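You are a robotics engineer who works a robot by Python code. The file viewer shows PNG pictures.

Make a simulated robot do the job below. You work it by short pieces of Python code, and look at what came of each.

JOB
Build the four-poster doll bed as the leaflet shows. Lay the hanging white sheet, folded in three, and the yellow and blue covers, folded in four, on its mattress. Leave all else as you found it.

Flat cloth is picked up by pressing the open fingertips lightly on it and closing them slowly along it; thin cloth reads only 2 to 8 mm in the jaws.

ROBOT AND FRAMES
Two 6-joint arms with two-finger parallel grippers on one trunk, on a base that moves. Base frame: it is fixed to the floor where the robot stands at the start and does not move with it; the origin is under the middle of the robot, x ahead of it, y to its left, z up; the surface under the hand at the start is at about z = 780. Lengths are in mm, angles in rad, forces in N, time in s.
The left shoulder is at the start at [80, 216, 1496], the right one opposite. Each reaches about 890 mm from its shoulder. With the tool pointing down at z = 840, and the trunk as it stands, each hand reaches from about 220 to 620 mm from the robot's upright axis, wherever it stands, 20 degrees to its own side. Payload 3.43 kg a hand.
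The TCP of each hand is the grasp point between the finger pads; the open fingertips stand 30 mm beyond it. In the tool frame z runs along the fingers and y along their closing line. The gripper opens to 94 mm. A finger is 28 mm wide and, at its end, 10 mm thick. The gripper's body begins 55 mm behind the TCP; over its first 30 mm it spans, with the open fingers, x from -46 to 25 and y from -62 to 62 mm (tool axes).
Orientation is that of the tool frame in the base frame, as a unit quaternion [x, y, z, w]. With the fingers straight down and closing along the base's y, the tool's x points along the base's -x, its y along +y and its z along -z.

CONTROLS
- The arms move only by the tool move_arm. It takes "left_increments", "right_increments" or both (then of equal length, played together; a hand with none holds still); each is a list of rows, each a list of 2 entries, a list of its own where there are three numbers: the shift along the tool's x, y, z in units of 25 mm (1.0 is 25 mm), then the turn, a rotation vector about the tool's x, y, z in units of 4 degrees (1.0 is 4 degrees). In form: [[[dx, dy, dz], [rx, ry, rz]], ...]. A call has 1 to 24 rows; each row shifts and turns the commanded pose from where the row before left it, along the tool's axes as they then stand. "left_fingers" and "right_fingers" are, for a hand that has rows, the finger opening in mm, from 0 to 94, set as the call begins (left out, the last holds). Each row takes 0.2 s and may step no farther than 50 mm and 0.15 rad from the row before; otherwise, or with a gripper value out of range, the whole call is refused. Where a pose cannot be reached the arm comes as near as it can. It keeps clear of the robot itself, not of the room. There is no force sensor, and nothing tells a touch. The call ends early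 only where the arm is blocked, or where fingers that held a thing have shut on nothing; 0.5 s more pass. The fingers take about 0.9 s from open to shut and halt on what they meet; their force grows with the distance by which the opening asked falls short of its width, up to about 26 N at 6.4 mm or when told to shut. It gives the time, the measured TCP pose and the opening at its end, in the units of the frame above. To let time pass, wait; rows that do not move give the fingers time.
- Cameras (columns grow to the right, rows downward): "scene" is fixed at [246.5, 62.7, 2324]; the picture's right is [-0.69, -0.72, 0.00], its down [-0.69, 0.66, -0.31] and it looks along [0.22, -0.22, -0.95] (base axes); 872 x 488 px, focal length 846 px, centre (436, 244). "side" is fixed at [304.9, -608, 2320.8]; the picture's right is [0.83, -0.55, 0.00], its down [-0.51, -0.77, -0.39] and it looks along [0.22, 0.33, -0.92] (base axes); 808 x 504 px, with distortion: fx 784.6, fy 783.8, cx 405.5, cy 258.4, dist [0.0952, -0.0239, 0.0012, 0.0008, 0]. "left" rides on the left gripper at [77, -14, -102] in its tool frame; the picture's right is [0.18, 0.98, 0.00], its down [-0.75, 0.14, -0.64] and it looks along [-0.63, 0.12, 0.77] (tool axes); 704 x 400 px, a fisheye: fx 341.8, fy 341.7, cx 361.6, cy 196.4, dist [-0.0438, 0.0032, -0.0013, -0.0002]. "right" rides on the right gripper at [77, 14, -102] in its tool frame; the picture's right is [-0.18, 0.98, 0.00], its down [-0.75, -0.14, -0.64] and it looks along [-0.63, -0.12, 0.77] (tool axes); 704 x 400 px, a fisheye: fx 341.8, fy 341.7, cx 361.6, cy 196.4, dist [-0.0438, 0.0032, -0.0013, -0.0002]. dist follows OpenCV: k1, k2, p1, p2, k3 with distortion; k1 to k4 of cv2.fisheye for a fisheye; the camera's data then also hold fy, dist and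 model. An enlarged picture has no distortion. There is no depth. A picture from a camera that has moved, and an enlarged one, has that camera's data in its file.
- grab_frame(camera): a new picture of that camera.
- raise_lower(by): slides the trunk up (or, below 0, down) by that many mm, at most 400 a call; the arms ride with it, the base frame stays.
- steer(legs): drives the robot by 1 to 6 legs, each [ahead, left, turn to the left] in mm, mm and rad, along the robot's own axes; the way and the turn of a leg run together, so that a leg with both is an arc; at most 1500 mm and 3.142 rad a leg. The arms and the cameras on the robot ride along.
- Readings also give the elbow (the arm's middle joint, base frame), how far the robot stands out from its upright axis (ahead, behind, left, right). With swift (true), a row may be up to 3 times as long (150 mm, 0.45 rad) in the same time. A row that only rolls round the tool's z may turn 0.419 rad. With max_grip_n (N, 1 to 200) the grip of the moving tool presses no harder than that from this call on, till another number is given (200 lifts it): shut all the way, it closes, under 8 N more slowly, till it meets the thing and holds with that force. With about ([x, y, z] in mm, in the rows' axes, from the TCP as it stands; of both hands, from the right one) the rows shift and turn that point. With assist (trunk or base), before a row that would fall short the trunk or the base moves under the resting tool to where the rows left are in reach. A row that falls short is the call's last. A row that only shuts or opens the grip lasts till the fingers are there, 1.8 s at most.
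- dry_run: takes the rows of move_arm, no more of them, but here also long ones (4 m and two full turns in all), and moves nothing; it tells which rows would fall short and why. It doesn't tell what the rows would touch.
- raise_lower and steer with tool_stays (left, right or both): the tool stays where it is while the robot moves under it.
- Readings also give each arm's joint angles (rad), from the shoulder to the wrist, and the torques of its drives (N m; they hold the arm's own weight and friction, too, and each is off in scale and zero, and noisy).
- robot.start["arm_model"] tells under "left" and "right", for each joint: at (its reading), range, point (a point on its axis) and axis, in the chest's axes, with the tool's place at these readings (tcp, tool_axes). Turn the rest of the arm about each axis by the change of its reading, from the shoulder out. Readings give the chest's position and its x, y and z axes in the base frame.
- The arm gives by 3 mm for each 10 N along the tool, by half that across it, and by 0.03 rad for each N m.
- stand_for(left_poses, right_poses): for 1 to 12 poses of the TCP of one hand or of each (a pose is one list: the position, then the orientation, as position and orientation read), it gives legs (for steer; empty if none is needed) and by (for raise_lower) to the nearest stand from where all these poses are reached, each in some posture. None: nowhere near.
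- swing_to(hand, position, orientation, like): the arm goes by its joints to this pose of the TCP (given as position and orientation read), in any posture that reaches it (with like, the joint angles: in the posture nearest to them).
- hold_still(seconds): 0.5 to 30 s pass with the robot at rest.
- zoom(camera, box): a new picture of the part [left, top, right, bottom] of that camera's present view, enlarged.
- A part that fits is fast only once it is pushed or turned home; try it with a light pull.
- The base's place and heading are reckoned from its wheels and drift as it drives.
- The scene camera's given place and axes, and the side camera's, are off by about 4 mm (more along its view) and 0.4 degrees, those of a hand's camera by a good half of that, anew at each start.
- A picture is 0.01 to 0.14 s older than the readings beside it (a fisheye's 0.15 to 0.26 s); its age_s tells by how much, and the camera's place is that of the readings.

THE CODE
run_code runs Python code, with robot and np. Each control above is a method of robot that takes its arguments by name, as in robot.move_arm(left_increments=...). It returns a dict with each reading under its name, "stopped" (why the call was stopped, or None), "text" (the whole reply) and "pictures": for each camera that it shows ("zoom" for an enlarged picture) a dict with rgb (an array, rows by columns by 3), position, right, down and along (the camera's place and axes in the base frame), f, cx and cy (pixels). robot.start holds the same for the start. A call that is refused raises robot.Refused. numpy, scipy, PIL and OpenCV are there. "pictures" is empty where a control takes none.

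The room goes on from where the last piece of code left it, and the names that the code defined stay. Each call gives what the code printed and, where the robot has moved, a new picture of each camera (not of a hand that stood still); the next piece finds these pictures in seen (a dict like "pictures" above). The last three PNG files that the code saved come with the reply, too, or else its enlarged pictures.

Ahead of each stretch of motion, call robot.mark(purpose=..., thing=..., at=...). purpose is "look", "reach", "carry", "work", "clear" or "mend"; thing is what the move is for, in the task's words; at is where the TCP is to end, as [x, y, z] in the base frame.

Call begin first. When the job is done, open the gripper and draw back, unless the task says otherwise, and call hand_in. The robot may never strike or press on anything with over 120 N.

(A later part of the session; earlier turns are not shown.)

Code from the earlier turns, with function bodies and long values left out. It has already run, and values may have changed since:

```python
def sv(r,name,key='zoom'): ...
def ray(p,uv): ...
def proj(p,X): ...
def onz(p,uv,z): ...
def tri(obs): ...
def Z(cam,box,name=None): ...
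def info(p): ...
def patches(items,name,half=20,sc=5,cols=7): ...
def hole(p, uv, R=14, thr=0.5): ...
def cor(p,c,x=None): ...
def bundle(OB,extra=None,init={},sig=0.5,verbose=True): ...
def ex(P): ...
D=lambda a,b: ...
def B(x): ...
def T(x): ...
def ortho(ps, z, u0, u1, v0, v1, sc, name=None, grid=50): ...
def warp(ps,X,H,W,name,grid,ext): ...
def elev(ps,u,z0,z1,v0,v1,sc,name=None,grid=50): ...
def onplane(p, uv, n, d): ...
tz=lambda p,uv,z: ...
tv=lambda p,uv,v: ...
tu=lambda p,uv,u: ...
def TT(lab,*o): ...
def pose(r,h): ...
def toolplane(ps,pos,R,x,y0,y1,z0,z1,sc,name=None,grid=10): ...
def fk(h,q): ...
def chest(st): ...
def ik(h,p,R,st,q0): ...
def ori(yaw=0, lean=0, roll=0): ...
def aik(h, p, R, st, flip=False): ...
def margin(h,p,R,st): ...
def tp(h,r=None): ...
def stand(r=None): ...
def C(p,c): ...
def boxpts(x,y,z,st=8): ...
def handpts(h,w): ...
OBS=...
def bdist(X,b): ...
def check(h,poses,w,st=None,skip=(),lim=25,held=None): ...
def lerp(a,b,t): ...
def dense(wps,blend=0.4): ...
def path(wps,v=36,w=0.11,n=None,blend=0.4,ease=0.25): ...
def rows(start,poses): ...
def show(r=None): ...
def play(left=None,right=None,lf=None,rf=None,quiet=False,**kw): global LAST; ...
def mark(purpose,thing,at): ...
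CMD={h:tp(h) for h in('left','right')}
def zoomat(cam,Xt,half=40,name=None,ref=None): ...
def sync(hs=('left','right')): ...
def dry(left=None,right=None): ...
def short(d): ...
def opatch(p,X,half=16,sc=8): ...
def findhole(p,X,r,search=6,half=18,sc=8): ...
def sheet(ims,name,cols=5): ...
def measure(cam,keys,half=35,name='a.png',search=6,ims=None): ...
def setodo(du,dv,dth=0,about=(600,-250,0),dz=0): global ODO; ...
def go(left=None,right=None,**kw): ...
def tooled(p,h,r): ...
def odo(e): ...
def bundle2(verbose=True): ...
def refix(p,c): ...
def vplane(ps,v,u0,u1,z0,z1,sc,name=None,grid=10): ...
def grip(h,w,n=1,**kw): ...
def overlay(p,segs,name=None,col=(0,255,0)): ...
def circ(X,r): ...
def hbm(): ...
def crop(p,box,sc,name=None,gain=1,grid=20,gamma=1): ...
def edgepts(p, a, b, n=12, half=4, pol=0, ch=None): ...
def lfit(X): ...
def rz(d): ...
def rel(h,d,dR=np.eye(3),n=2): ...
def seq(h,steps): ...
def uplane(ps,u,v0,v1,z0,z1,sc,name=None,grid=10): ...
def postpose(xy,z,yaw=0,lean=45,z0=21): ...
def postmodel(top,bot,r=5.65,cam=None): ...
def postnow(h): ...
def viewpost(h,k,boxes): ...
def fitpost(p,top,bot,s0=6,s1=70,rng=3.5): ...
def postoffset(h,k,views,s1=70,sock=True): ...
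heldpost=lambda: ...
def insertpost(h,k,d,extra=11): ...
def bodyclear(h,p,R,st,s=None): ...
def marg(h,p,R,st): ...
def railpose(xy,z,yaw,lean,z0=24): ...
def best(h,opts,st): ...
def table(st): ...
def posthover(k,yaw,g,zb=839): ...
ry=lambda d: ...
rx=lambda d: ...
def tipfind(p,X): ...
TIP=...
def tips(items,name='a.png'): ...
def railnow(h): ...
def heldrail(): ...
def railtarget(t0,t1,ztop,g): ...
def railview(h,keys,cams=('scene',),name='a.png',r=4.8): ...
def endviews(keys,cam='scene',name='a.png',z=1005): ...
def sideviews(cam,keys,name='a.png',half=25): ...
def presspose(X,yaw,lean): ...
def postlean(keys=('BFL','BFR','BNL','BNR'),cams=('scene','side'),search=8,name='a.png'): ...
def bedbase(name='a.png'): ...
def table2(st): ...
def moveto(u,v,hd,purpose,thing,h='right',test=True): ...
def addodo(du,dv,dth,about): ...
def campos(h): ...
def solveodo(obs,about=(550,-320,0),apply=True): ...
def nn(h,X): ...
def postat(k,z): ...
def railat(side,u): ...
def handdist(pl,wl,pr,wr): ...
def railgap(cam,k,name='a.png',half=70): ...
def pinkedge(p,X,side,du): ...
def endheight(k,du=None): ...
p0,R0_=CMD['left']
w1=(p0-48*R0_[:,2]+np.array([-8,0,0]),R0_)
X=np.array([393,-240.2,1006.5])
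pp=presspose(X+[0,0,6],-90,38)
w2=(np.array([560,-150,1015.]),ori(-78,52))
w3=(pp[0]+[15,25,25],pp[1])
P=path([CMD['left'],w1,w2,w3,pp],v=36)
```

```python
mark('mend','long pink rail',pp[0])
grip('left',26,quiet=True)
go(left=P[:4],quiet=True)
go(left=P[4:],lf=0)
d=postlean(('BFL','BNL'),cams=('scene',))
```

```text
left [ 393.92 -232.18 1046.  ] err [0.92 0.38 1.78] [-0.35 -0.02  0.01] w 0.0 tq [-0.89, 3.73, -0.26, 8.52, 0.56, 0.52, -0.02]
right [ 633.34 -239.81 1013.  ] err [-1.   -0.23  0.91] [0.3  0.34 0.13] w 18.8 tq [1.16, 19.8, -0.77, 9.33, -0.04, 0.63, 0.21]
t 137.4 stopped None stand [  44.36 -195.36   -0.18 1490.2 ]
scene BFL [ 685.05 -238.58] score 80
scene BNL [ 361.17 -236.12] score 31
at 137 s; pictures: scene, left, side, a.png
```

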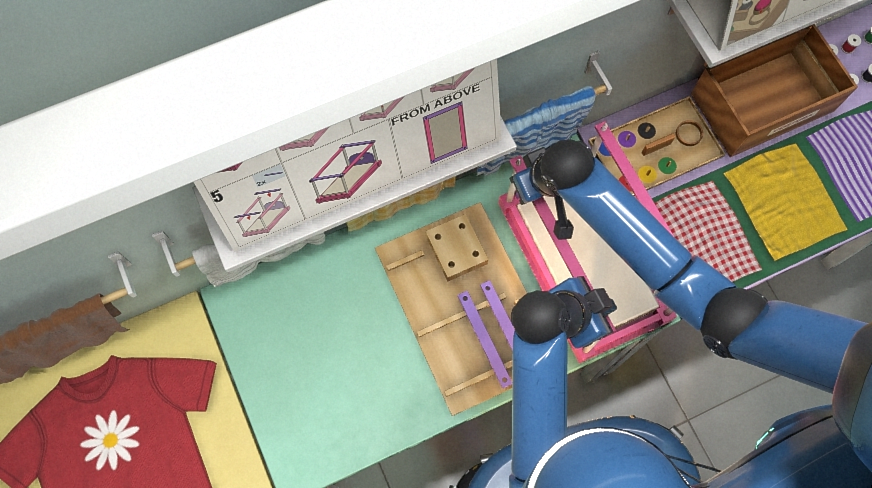

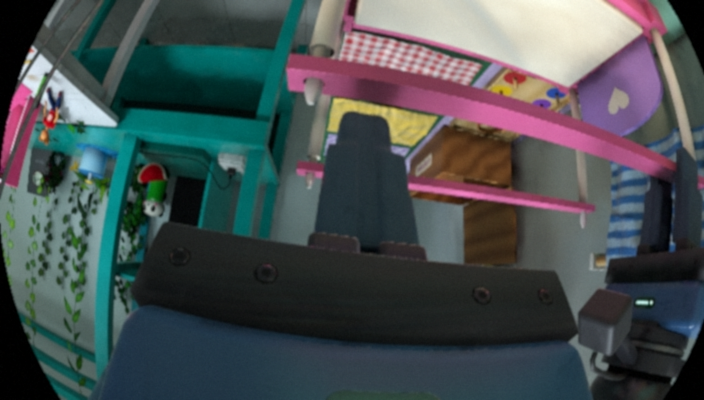

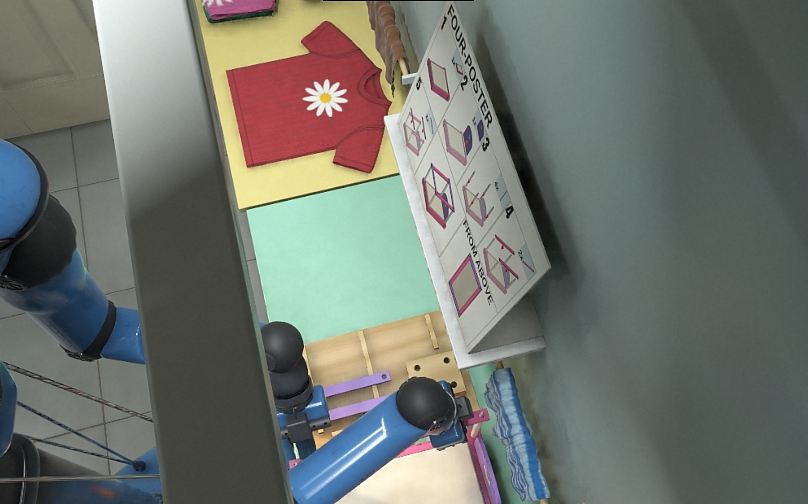

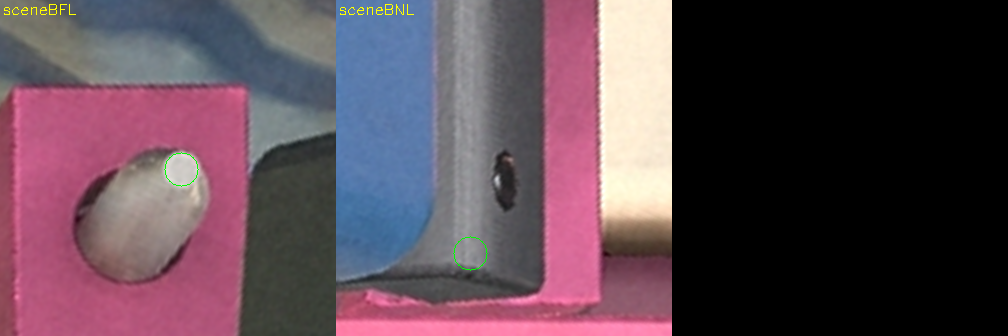

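```python
TIP['BNL']=np.array([370.2,-240.3,1013.4])
sideviews('left',['BNL','BNR','BFR'],'a.png',25)
endheight('BFL')
```

```text
BNL depression 32.6
BNR depression 15.7
BFR depression 11.2
BFL edges -229.1 -248.1 top z 999.4 above seat 5.7
at 137 s; pictures: a.png
```

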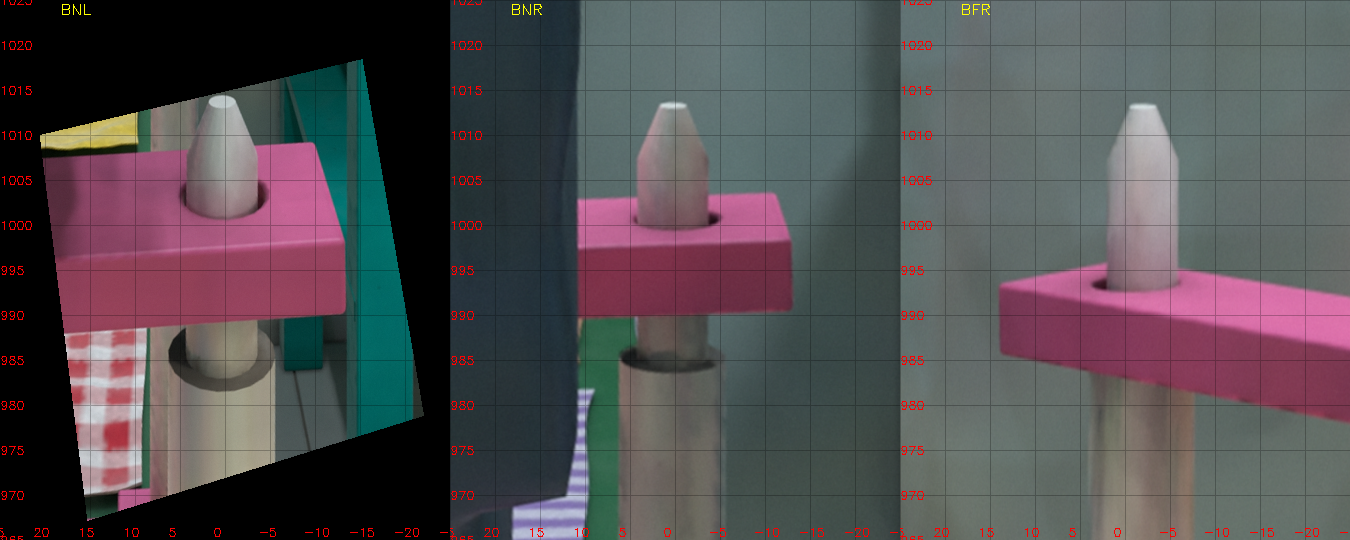

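```python
mark('work','long pink rail',CMD['left'][0]+[0,0,-15])
go(left=seq('left',[([0,0,-10],2),([0,0,-5.2],3)]))
sideviews('left',['BNL','BFL'],'b.png',25)
endheight('BFL');d=postlean(('BFL',),cams=('scene',))
```

```text
left [ 392.84 -232.13 1032.2 ] err [-0.16  0.42  3.18] [-0.53 -0.02  0.08] w 0.0 tq [-0.75, 2.2, -0.1, 7.07, 0.08, 0.47, -0.01]
right [ 632.11 -239.93 1012.3 ] err [-2.24 -0.35  0.21] [ 0.24 -0.01  0.12] w 18.8 tq [1.55, 21.51, -0.83, 9.77, -0.12, 0.9, 0.15]
t 138.7 stopped None stand [  43.5  -195.34   -0.18 1490.2 ]
BNL depression 27.9
BFL depression 11.8
BFL edges -229.2 -248.1 top z 999.1 above seat 5.4
scene BFL [ 683.8  -238.67] score 79
at 139 s; pictures: scene, left, side, b.png, a.png
```

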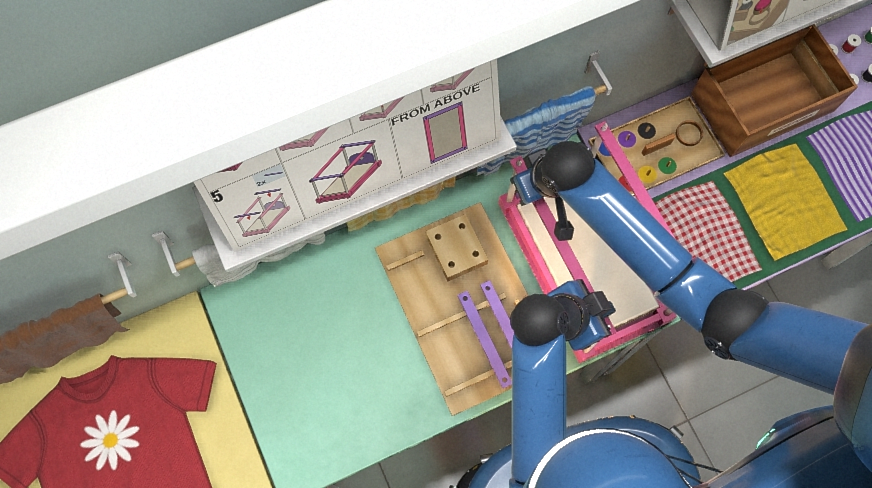

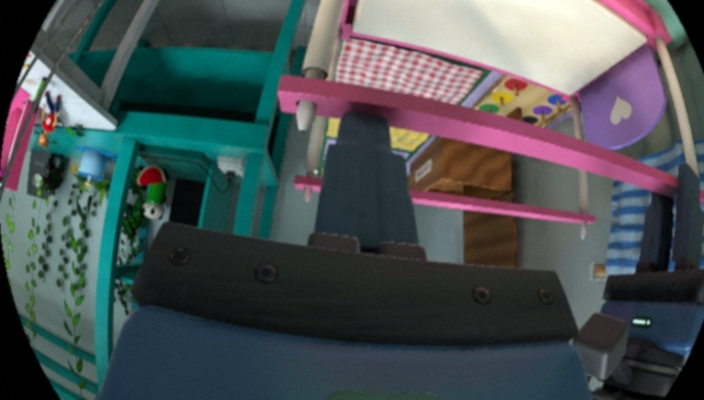

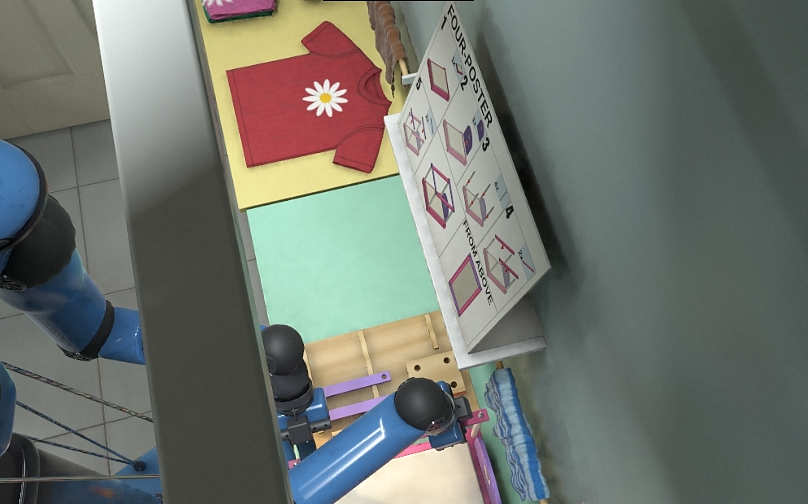

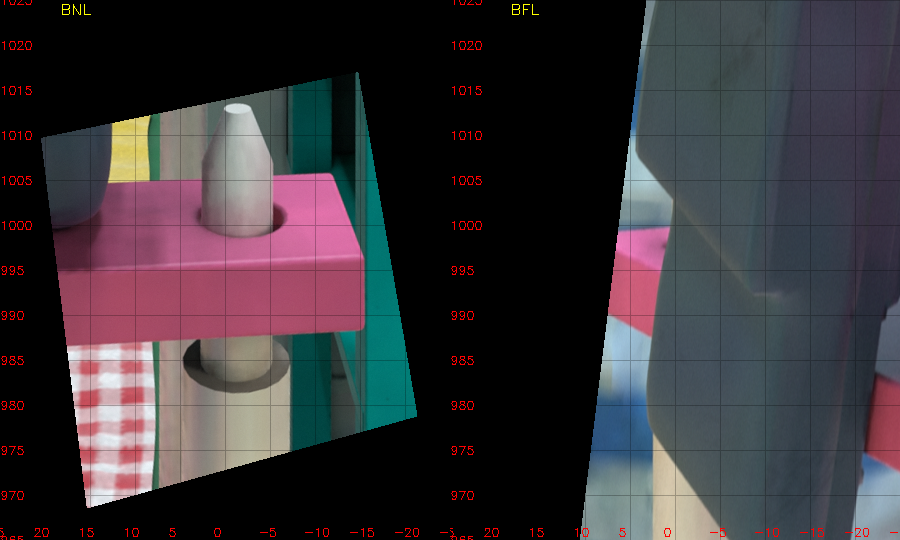

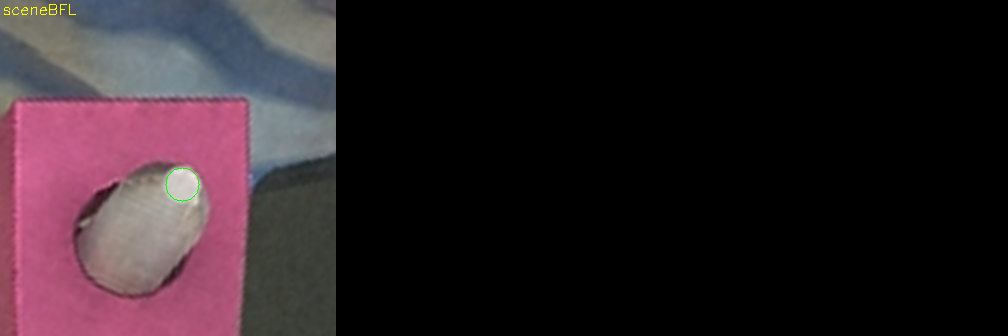

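```python
mark('mend','long pink rail',CMD['right'][0]+[0.8,0.4,7.7])
go(right=seq('right',[([0.8,0.4,7.7],4,rz(-0.9)@ry(-0.5))]),left=seq('left',[([0,3,6.2],4)]))
sideviews('left',['BNL'],'b.png',25)
endheight('BFL');d=postlean(('BFL',),cams=('scene',))
```

```text
left [ 394.75 -228.81 1037.  ] err [1.75 0.74 1.78] [-0.35 -0.02  0.01] w 0.0 tq [-0.65, 3.71, -0.05, 8.57, 0.5, 0.45, 0.02]
right [ 634.79 -239.72 1020.4 ] err [-0.35 -0.55  0.61] [ 0.11 -0.15  0.28] w 18.8 tq [0.61, 19.27, -0.71, 9.32, 0.21, 0.0, 0.28]
t 139.9 stopped None stand [  44.8  -195.41   -0.18 1490.2 ]
BNL depression 29.0
BFL edges -228.2 -251.2 top z 1008.0 above seat 14.3
scene BFL [ 686.97 -239.25] score 98
at 140 s; pictures: scene, right, left, side, b.png, a.png
```

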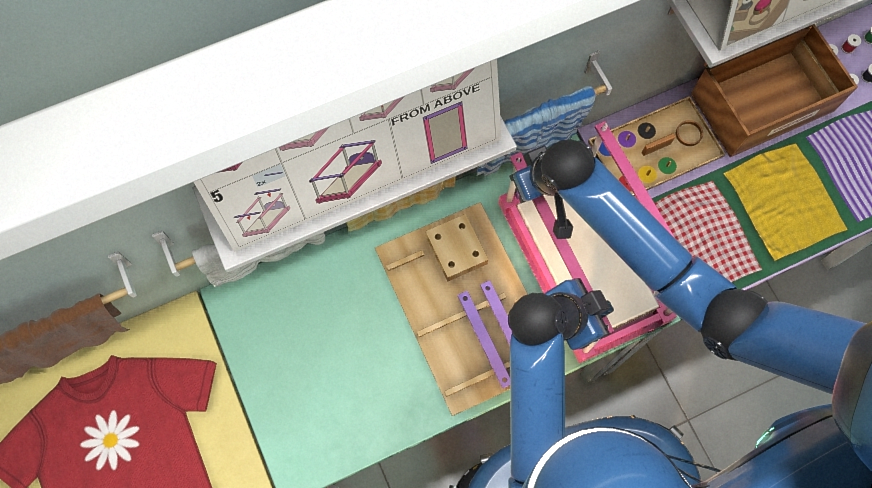

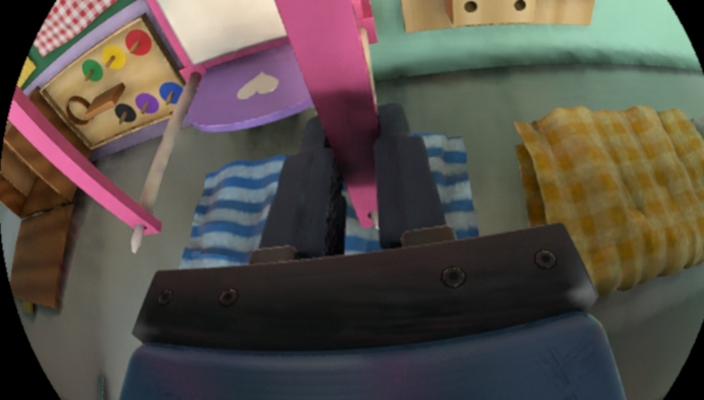

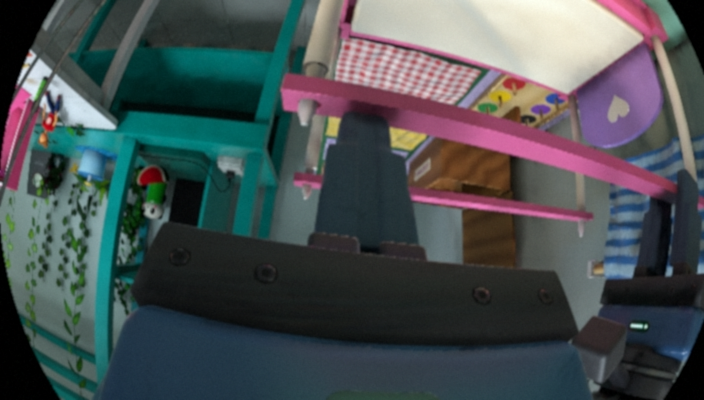

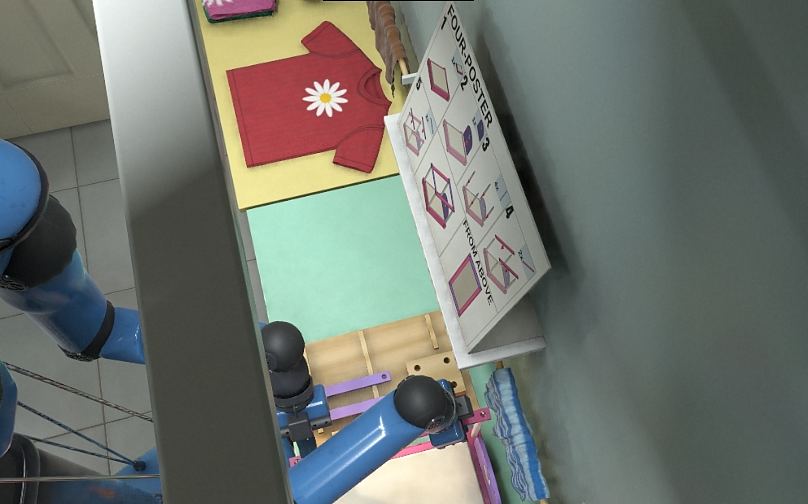

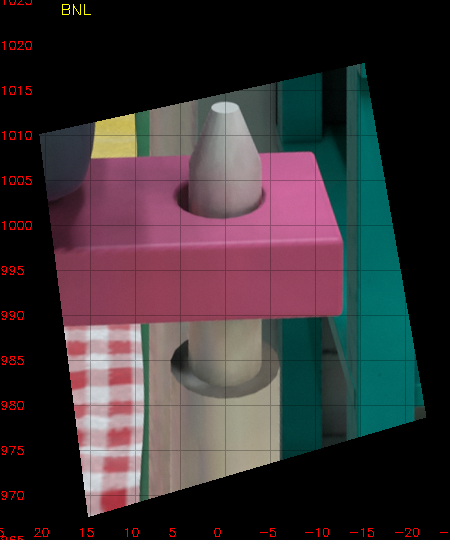

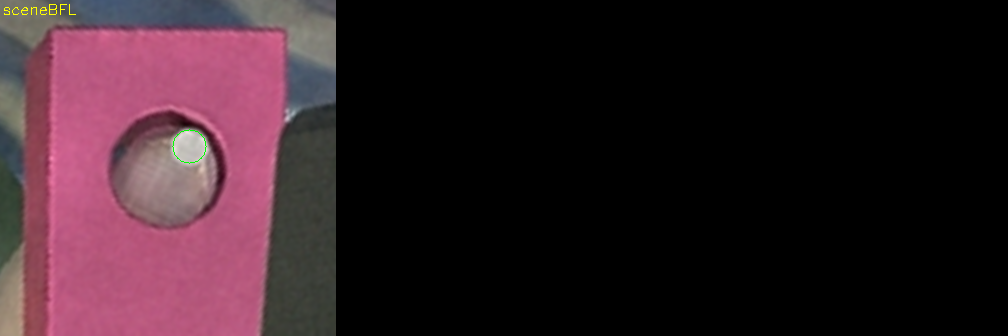

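```python
mark('mend','long pink rail',CMD['right'][0]+[0,0,-15])
go(right=seq('right',[([0,0,-1.0],2,ry(0.45)),([0,0,-14.0],8)]),left=seq('left',[([0,0,1.2],2),([0,0,-13.6],8)]))
sideviews('left',['BNL'],'b.png',25)
endheight('BFL');d=postlean(('BFL',),cams=('scene',))
```

```text
left [ 392.85 -228.84 1025.4 ] err [-0.15  0.71  2.58] [-0.35  0.42  0.03] w 0.0 tq [-0.15, 3.21, -0.2, 8.24, 0.33, 0.41, 0.04]
right [ 633.52 -239.43 1006.8 ] err [-1.62 -0.25  2.01] [ 0.29 -0.22  0.19] w 18.8 tq [1.35, 17.93, -0.73, 7.77, 0.03, 0.47, 0.19]
t 142.4 stopped None stand [  43.19 -195.35   -0.18 1490.2 ]
BNL depression 25.3
BFL edges -230.5 -247.0 top z 994.0 above seat 0.3
scene BFL [ 685.13 -238.42] score 83
at 142 s; pictures: scene, right, left, side, b.png, a.png
```

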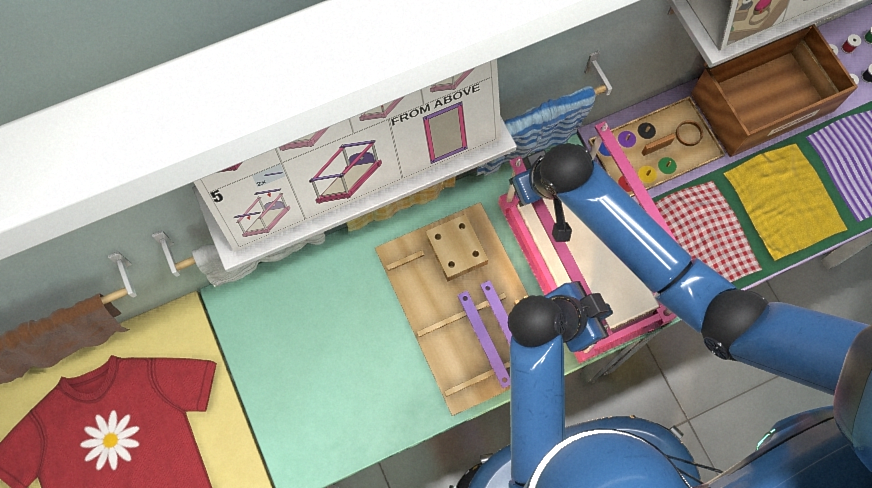

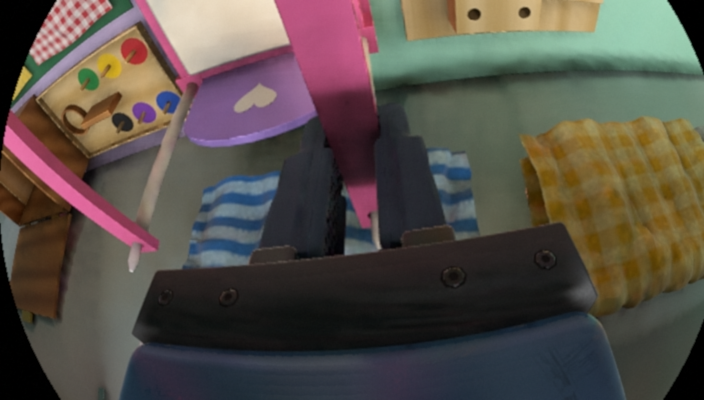

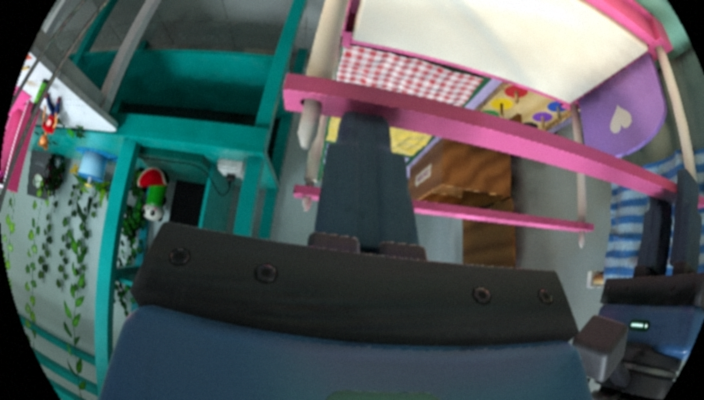

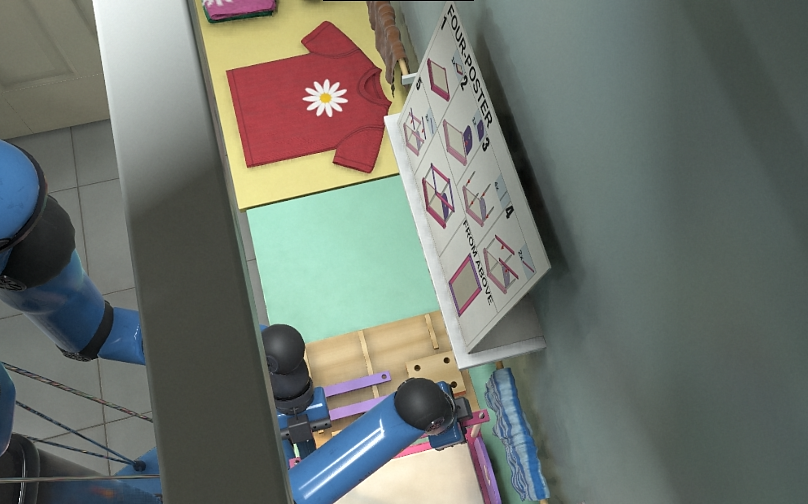

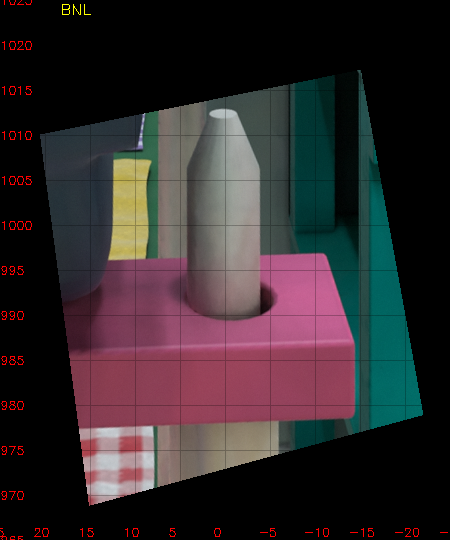

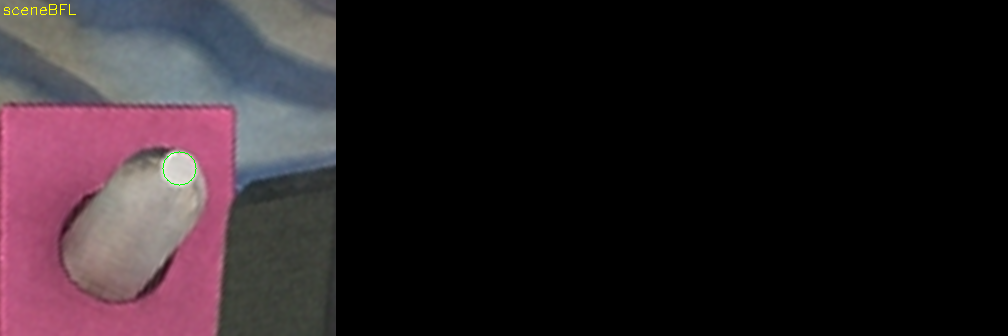

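```python
mark('work','long pink rail',CMD['right'][0]+[0,0,-2.5])
go(right=seq('right',[([2,0,-2.8],3)]),left=seq('left',[([2,0,-1.5],3)]))
endheight('BFL');d=postlean(('BFL','BFR','BNR'),cams=('scene',))
OBS['pBFL']=((680,692.5),(-245,-232),(795,1014));OBS['pBNL']=((364,376.5),(-245,-230.5),(795,1014));OBS['railL']=((357,699),(-250,-227),(985,994))
st=stand()
for yaw in(-90,-70,-50):
  for lean in(15,25,35):
    pp=presspose([393,-405,1000],yaw,lean);print(yaw,lean,round(marg('left',*pp,st),2),end=' ');check('left',[pp],0,skip=('railR',))
for lean in (15,20,25):
    pp=railpose([637,-403.8],990.5,0,lean,24);print(lean,round(marg('right',*pp,st),2),end=' ');check('right',[pp],32,skip=('railR',))
```

```text
left [ 394.09 -229.36 1025.4 ] err [-0.91  0.19  4.08] [-0.17  0.3   0.07] w 0.0 tq [-1.2, 3.34, -0.01, 7.43, 0.25, 0.47, 0.03]
right [ 633.58 -238.99 1006.8 ] err [-3.57  0.19  4.81] [ 0.16 -0.24  0.29] w 18.8 tq [1.8, 17.44, -0.75, 5.91, 0.25, 0.97, 0.26]
t 143.4 stopped None stand [  41.89 -195.27   -0.18 1490.3 ]
BFL edges -230.0 -246.5 top z 994.0 above seat 0.3
scene BFL [ 685.22 -237.92] score 87
scene BFR [ 683.15 -403.68] score 88
scene BNR [ 376.33 -402.82] score 6
-90 15 0.06 left rows 1 joint margin 0.28 {'finger/pBNR': (7.7, 0)}
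-90 25 0.1 left rows 1 joint margin 0.42 {'finger/pBNR': (7.7, 0)}
-90 35 0.13 left rows 1 joint margin 0.58 {'finger/pBNR': (7.7, 0)}
-70 15 0.04 left rows 1 joint margin 0.31 {'finger/pBNR': (7.4, 0)}
-70 25 0.05 left rows 1 joint margin 0.48 {'finger/pBNR': (6.5, 0)}
-70 35 0.07 left rows 1 joint margin 0.65 {'finger/pBNR': (5.0, 0)}
-50 15 0.02 left rows 1 joint margin 0.31 {'finger/pBNR': (8.3, 0)}
-50 25 -0.0 left rows 1 joint margin 0.48 {'finger/pBNR': (6.1, 0)}
-50 35 -0.01 left rows 1 joint margin 0.66 {'finger/pBNR': (3.8, 0)}
15 0.46 right rows 1 joint margin 0.46 {}
20 0.5 right rows 1 joint margin 0.54 {}
25 0.45 right rows 1 joint margin 0.62 {}
at 143 s; pictures: scene, side, a.png
```

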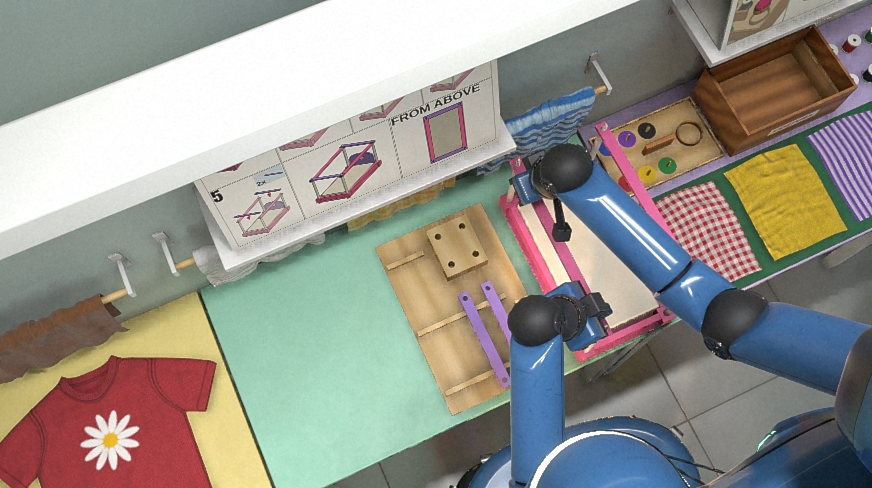

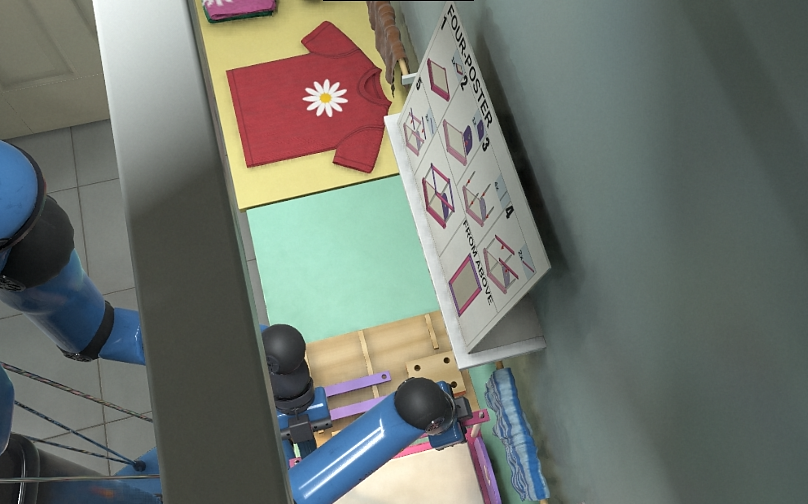

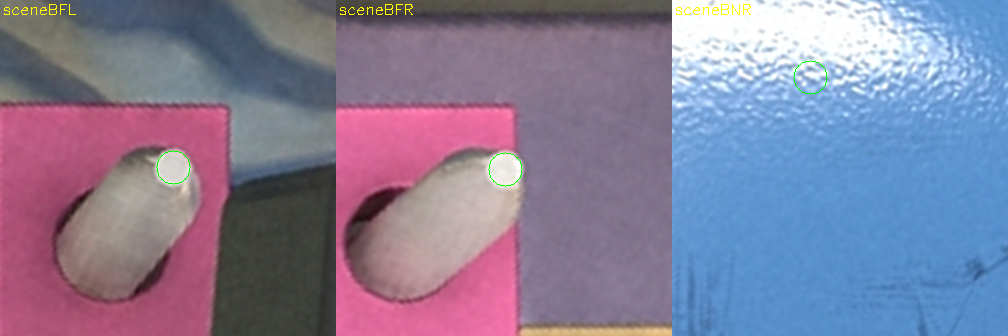

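```python
TIP['BFL']=np.array([685.6,-238.3,1013.4])
pr=railpose([637,-403.9],990.7,0.3,17,24)
pl=presspose([392,-405.2,1005.0],-90,35)
a=CMD['right'];b=CMD['left']
PR=path([a,(a[0]+[0,0,26],a[1]),(pr[0]+[0,0,26],pr[1]),pr],v=30,n=12)
PL=path([b,(b[0]+[0,0,22],b[1]),(pl[0]+[0,0,10],pl[1]),pl],v=30,n=12)
check('right',PR,32);check('left',PL,0)
def armdist(PL,PR,st=None):
    st=st or stand();out=[]
    n=max(len(PL),len(PR));PL=list(PL)+[PL[-1]]*(n-len(PL));PR=list(PR)+[PR[-1]]*(n-len(PR))
    for x,y in zip(PL,PR):
        pts={}
        for h,(p,R) in(('left',x),('right',y)):
            s=aik(h,p,R,st);H=np.vstack(list(handpts(h,30).values()))[::3]@R.T+p
            F=np.linspace(p-205*R[:,2],s['elbow'],14);pts[h]=(np.vstack([H,F]),np.r_[np.zeros(len(H)),np.linspace(44,58,14)])
        D=np.linalg.norm(pts['left'][0][:,None]-pts['right'][0][None],axis=2)-pts['left'][1][:,None]-pts['right'][1][None]
        out.append(round(D.min()))
    return out
print(armdist(PL,PR),short(dry(PL,PR)))
```

```text
right rows 12 joint margin 0.42 {'finger/pBFL': (22.3, 2), 'finger/railL': (2.7, 2), 'finger/railR': (4.0, 9)}
left rows 12 joint margin 0.39 {'finger/pBNL': (7.7, 0), 'finger/railL': (2.6, 0), 'finger/pBNR': (6.7, 11), 'finger/railR': (5.0, 11)}
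[60, 56, 51, 45, 39, 33, 26, 20, 13, 5, -6, -4] left hand would fall short: row 10, 11 (row 10: the arm would meet the other arm; short by 4.0 mm and 0.0 rad; the last pose is in reach with the trunk moved by -150.0 mm; with assist the robot looks for a place from which the rows are in reach)
right hand would fall short: row 11 (row 11: the arm would meet the other arm; short
at 143 s; pictures: scene, side
```

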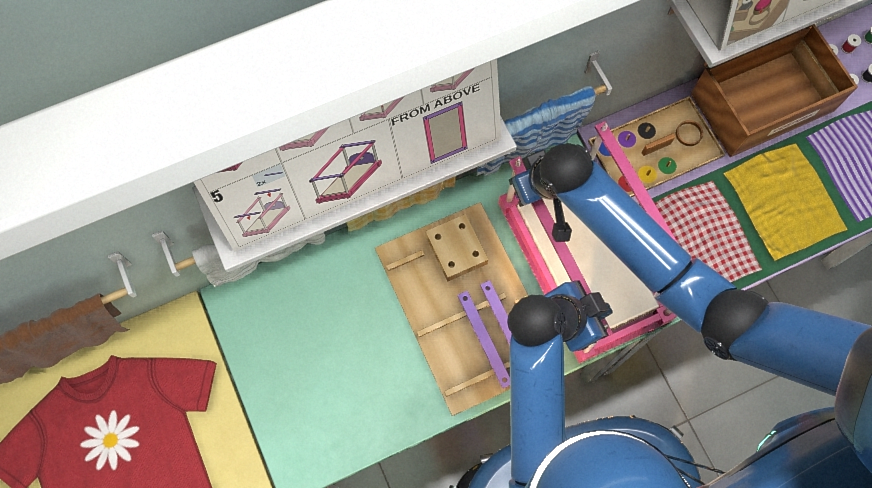

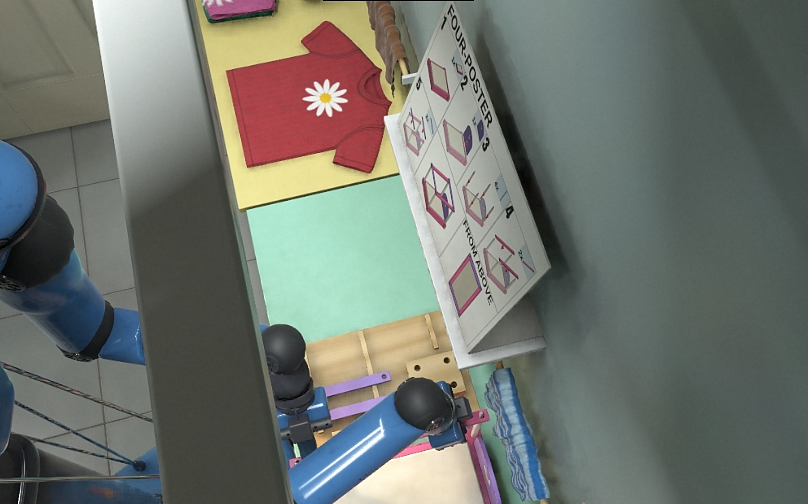

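```python
st=stand()
for lr in (8,17,28,36):
  pr=railpose([637,-403.9],990.7,0.3,lr,24)
  print('right lean',lr,round(marg('right',*pr,st),2),aik('right',*pr,st)['elbow'])
  for yaw,lean in((-90,35),(-90,42),(-110,35),(-110,42),(-125,40)):
    pl=presspose([394,-405.2,1000.0],yaw,lean)
    print('  ',yaw,lean,round(marg('left',*pl,st),2),armdist([pl],[pr]),end=' ');check('left',[pl],0,skip=('railR',))
print('swap')
for ll in (17,28):
  pl=railpose([637,-403.9],990.7,0.3,ll,24)
  print('left lean',ll,round(marg('left',*pl,st),2))
  for yaw,lean in((0,20),(0,30),(45,25),(90,25)):
    pr=presspose([398,-405.2,1000.0],yaw,lean)
    print('  ',yaw,lean,round(marg('right',*pr,st),2),armdist([pl],[pr]),end=' ');check('right',[pr],0,skip=('railR',))
```

```text
right lean 8 0.37 [ 286.93 -414.76 1189.58]
   -90 35 0.13 [7] left rows 1 joint margin 0.58 {'finger/pBNR': (8.7, 0)}
   -90 42 0.14 [23] left rows 1 joint margin 0.69 {'finger/pBNR': (8.7, 0), 'cam/pBNL': (24.4, 0)}
   -110 35 0.15 [6] left rows 1 joint margin 0.41 {'finger/pBNR': (5.6, 0)}
   -110 42 0.17 [22] left rows 1 joint margin 0.47 {'finger/pBNR': (5.8, 0)}
   -125 40 0.2 [13] left rows 1 joint margin 0.30 {'finger/pBNR': (1.8, 0)}
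right lean 17 0.49 [ 253.23 -415.54 1169.16]
   -90 35 0.13 [-1] left rows 1 joint margin 0.58 {'finger/pBNR': (8.7, 0)}
   -90 42 0.14 [17] left rows 1 joint margin 0.69 {'finger/pBNR': (8.7, 0), 'cam/pBNL': (24.4, 0)}
   -110 35 0.15 [0] left rows 1 joint margin 0.41 {'finger/pBNR': (5.6, 0)}
   -110 42 0.17 [15] left rows 1 joint margin 0.47 {'finger/pBNR': (5.8, 0)}
   -125 40 0.2 [5] left rows 1 joint margin 0.30 {'finger/pBNR': (1.8, 0)}
right lean 28 0.42 [ 212.93 -416.62 1150.69]
   -90 35 0.13 [-6] left rows 1 joint margin 0.58 {'finger/pBNR': (8.7, 0)}
   -90 42 0.14 [9] left rows 1 joint margin 0.69 {'finger/pBNR': (8.7, 0), 'cam/pBNL': (24.4, 0)}
   -110 35 0.15 [-8] left rows 1 joint margin 0.41 {'finger/pBNR': (5.6, 0)}
   -110 42 0.17 [8] left rows 1 joint margin 0.47 {'finger/pBNR': (5.8, 0)}
   -125 40 0.2 [-3] left rows 1 joint margin 0.30 {'finger/pBNR': (1.8, 0)}
right lean 36 0.36 [ 184.96 -417.47 1141.16]
   -90 35 0.13 [-11] left rows 1 joint margin 0.58 {'finger/pBNR': (8.7, 0)}
   -90 42 0.14 [3] left rows 1 joint margin 0.69 {'finger/pBNR': (8.7, 0), 'cam/pBNL': (24.4, 0)}
   -110 35 0.15 [-15] left rows 1 joint margin 0.41 {'finger/pBNR': (5.6, 0)}
   -110 42 0.17 [1] left rows 1 joint margin 0.47 {'finger/pBNR': (5.8, 0)}
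   -125 40 0.2 [-11] left rows 1 joint margin 0.30 {'finger/pBNR': (1.8, 0)}
swap
left lean 17 0.4
   0 20 0.23 [74] right rows 1 joint margin 0.32 {'finger/pBNR': (16.5, 0)}
   0 30 0.23 [90] right rows 1 joint margin 0.28 {'finger/pBNR': (12.2, 0)}
   45 25 0.17 [71] right rows 1 joint margin 0.30 {'finger/pBNR': (9.3, 0)}
   90 25 -0.04 [51] right rows 1 joint margin -0.04 {'finger/pBNR': (12.2, 0)}
left lean 28 0.35
   0 20 0.23 [43] right rows 1 joint margin 0.32 {'finger/pBNR': (16.5, 0)}
   0 30 0.23 [60] right rows 1 joint margin 0.28 {'finger/pBNR': (12.2, 0)}
   45 25 0.17 [58] right rows 1 joint margin 0.30 {'finger/pBNR': (9.3, 0)}
   90 25 -0.04 [35] right rows 1 joint margin -0.04 {'finger/pBNR': (12.2, 0)}
at 143 s; pictures: none, as the robot has not moved
```

```python
pr=railpose([637,-403.9],990.7,0.3,9,24)
pl=presspose([393,-405.6,1005.0],-90,42)
a=CMD['right'];b=CMD['left']
PR=path([a,(a[0]+[0,0,30],a[1]),(pr[0]+[0,0,28],pr[1]),pr],v=30,n=12)
PL=path([b,(b[0]+[0,0,24],b[1]),(pl[0]+[0,0,12],pl[1]),pl],v=30,n=12)
check('right',PR,32);check('left',PL,0)
print(armdist(PL,PR));dd=dry(PL,PR);print(short(dd))
if 'every row' in dd['text']:
    mark('mend','long pink rail',pr[0])
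    play(right=seq('right',[([-2,0,4],2)]),left=seq('left',[([-2,0,3],2)]),rf=32,quiet=True)
    a=CMD['right'];b=CMD['left']
    PR=path([a,(a[0]+[0,0,26],a[1]),(pr[0]+[0,0,28],pr[1]),pr],v=30,n=12)
    PL=path([b,(b[0]+[0,0,21],b[1]),(pl[0]+[0,0,12],pl[1]),pl],v=30,n=12)
    go(PL,PR)
    d=postlean(('BFL','BNL','BFR'),cams=('scene',))
    endheight('BFL');endheight('BNL')
    sideviews('left',['BNR','BFR'],'b.png',25)
```

```text
right rows 12 joint margin 0.32 {'finger/pBFL': (22.3, 2), 'finger/railL': (3.5, 1), 'finger/railR': (4.3, 10)}
left rows 12 joint margin 0.39 {'finger/pBNL': (7.7, 0), 'finger/railL': (2.6, 0), 'finger/pBNR': (7.7, 11), 'finger/railR': (5.1, 11)}
[60, 57, 53, 50, 47, 43, 38, 33, 28, 21, 17, 19]
every row is in reach
left [ 393.96 -395.53 1038.8 ] err [0.96 0.23 2.7 ] [-0.06  0.08  0.08] w 0.0 tq [-0.22, 7.99, -0.14, 8.67, 0.5, 0.79, 0.0]
right [ 632.77 -404.44 1014.3 ] err [-0.48 -0.52 -0.1 ] [ 0.24 -0.03 -0.06] w 31.9 tq [0.5, 18.14, -0.76, 8.98, 0.23, -0.01, 0.23]
t 147.3 stopped None stand [  44.64 -195.26   -0.18 1490.2 ]
scene BFL [ 685.18 -238.22] score 83
scene BNL [ 368.45 -243.05] score 35
scene BFR [ 683.15 -403.68] score 47
BFL edges -230.3 -246.8 top z 994.0 above seat 0.3
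BNL edges -234.8 -255.2 top z 1002.4 above seat 8.7
BNR depression 26.9
BFR depression 11.6
at 147 s; pictures: scene, right, left, side, a.png, b.png
```

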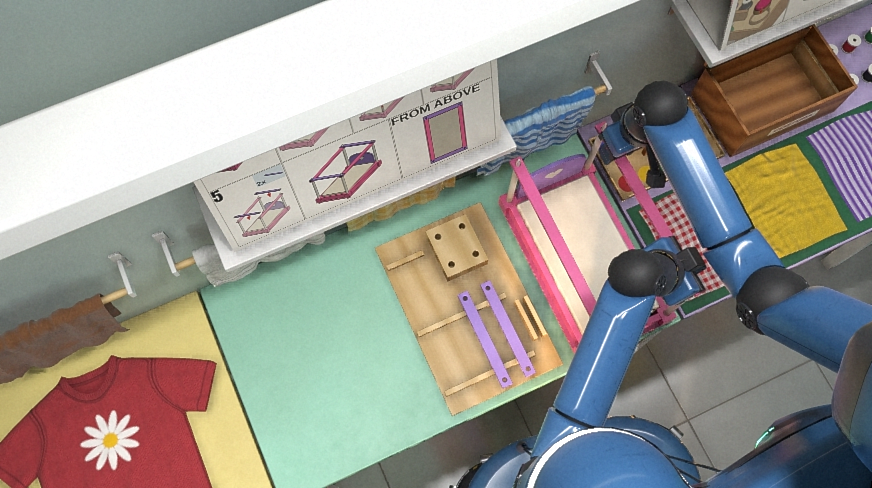

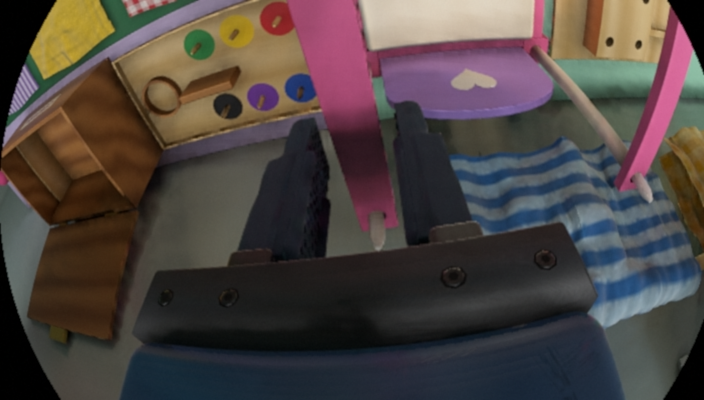

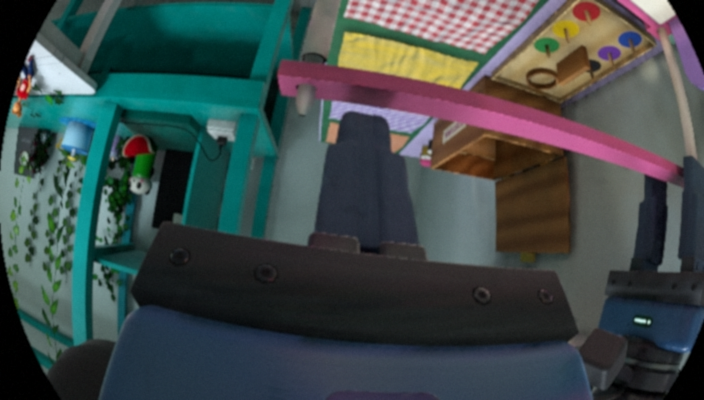

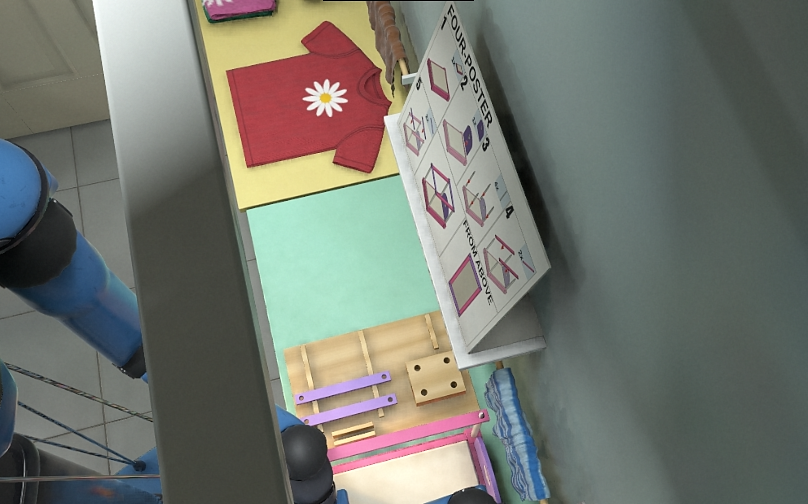

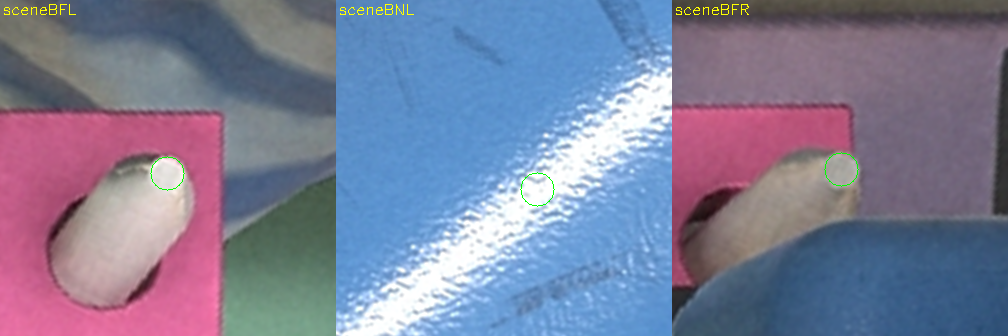

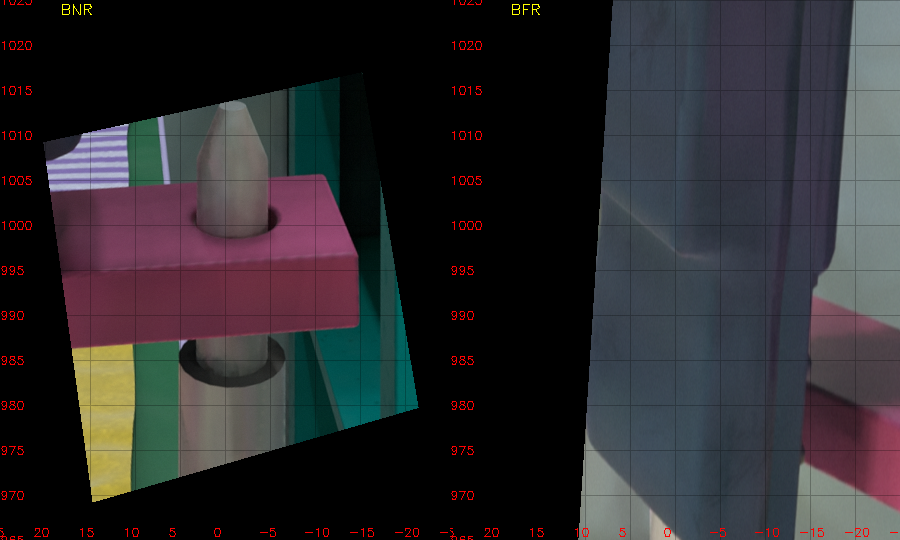

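```python
mark('mend','long pink rail',CMD['right'][0]+[2,0,6])
grip('right',0,quiet=True)
sideviews('right',['BFR','BFL'],'a.png',25)
go(right=seq('right',[([1.5,0,6.0],4)]))
sideviews('right',['BFR','BFL'],'b.png',25)
sideviews('left',['BNR'],'c.png',25)
```

```text
BFR depression 37.2
BFL depression 26.9
left [ 394.82 -395.55 1038.5 ] err [1.82 0.21 2.4 ] [-0.07  0.17 -0.13] w 0.0 tq [-0.75, 8.47, -0.35, 8.77, 0.46, 0.75, 0.02]
right [ 635.22 -403.58 1019.4 ] err [ 0.48  0.34 -1.  ] [ 0.24 -0.03 -0.06] w 18.8 tq [0.37, 21.09, -0.76, 9.82, 0.34, 0.16, 0.19]
t 150.0 stopped None stand [  45.35 -195.75   -0.18 1490.1 ]
BFR depression 39.1
BFL depression 28.3
BNR depression 26.9
at 150 s; pictures: scene, right, side, a.png, b.png, c.png
```

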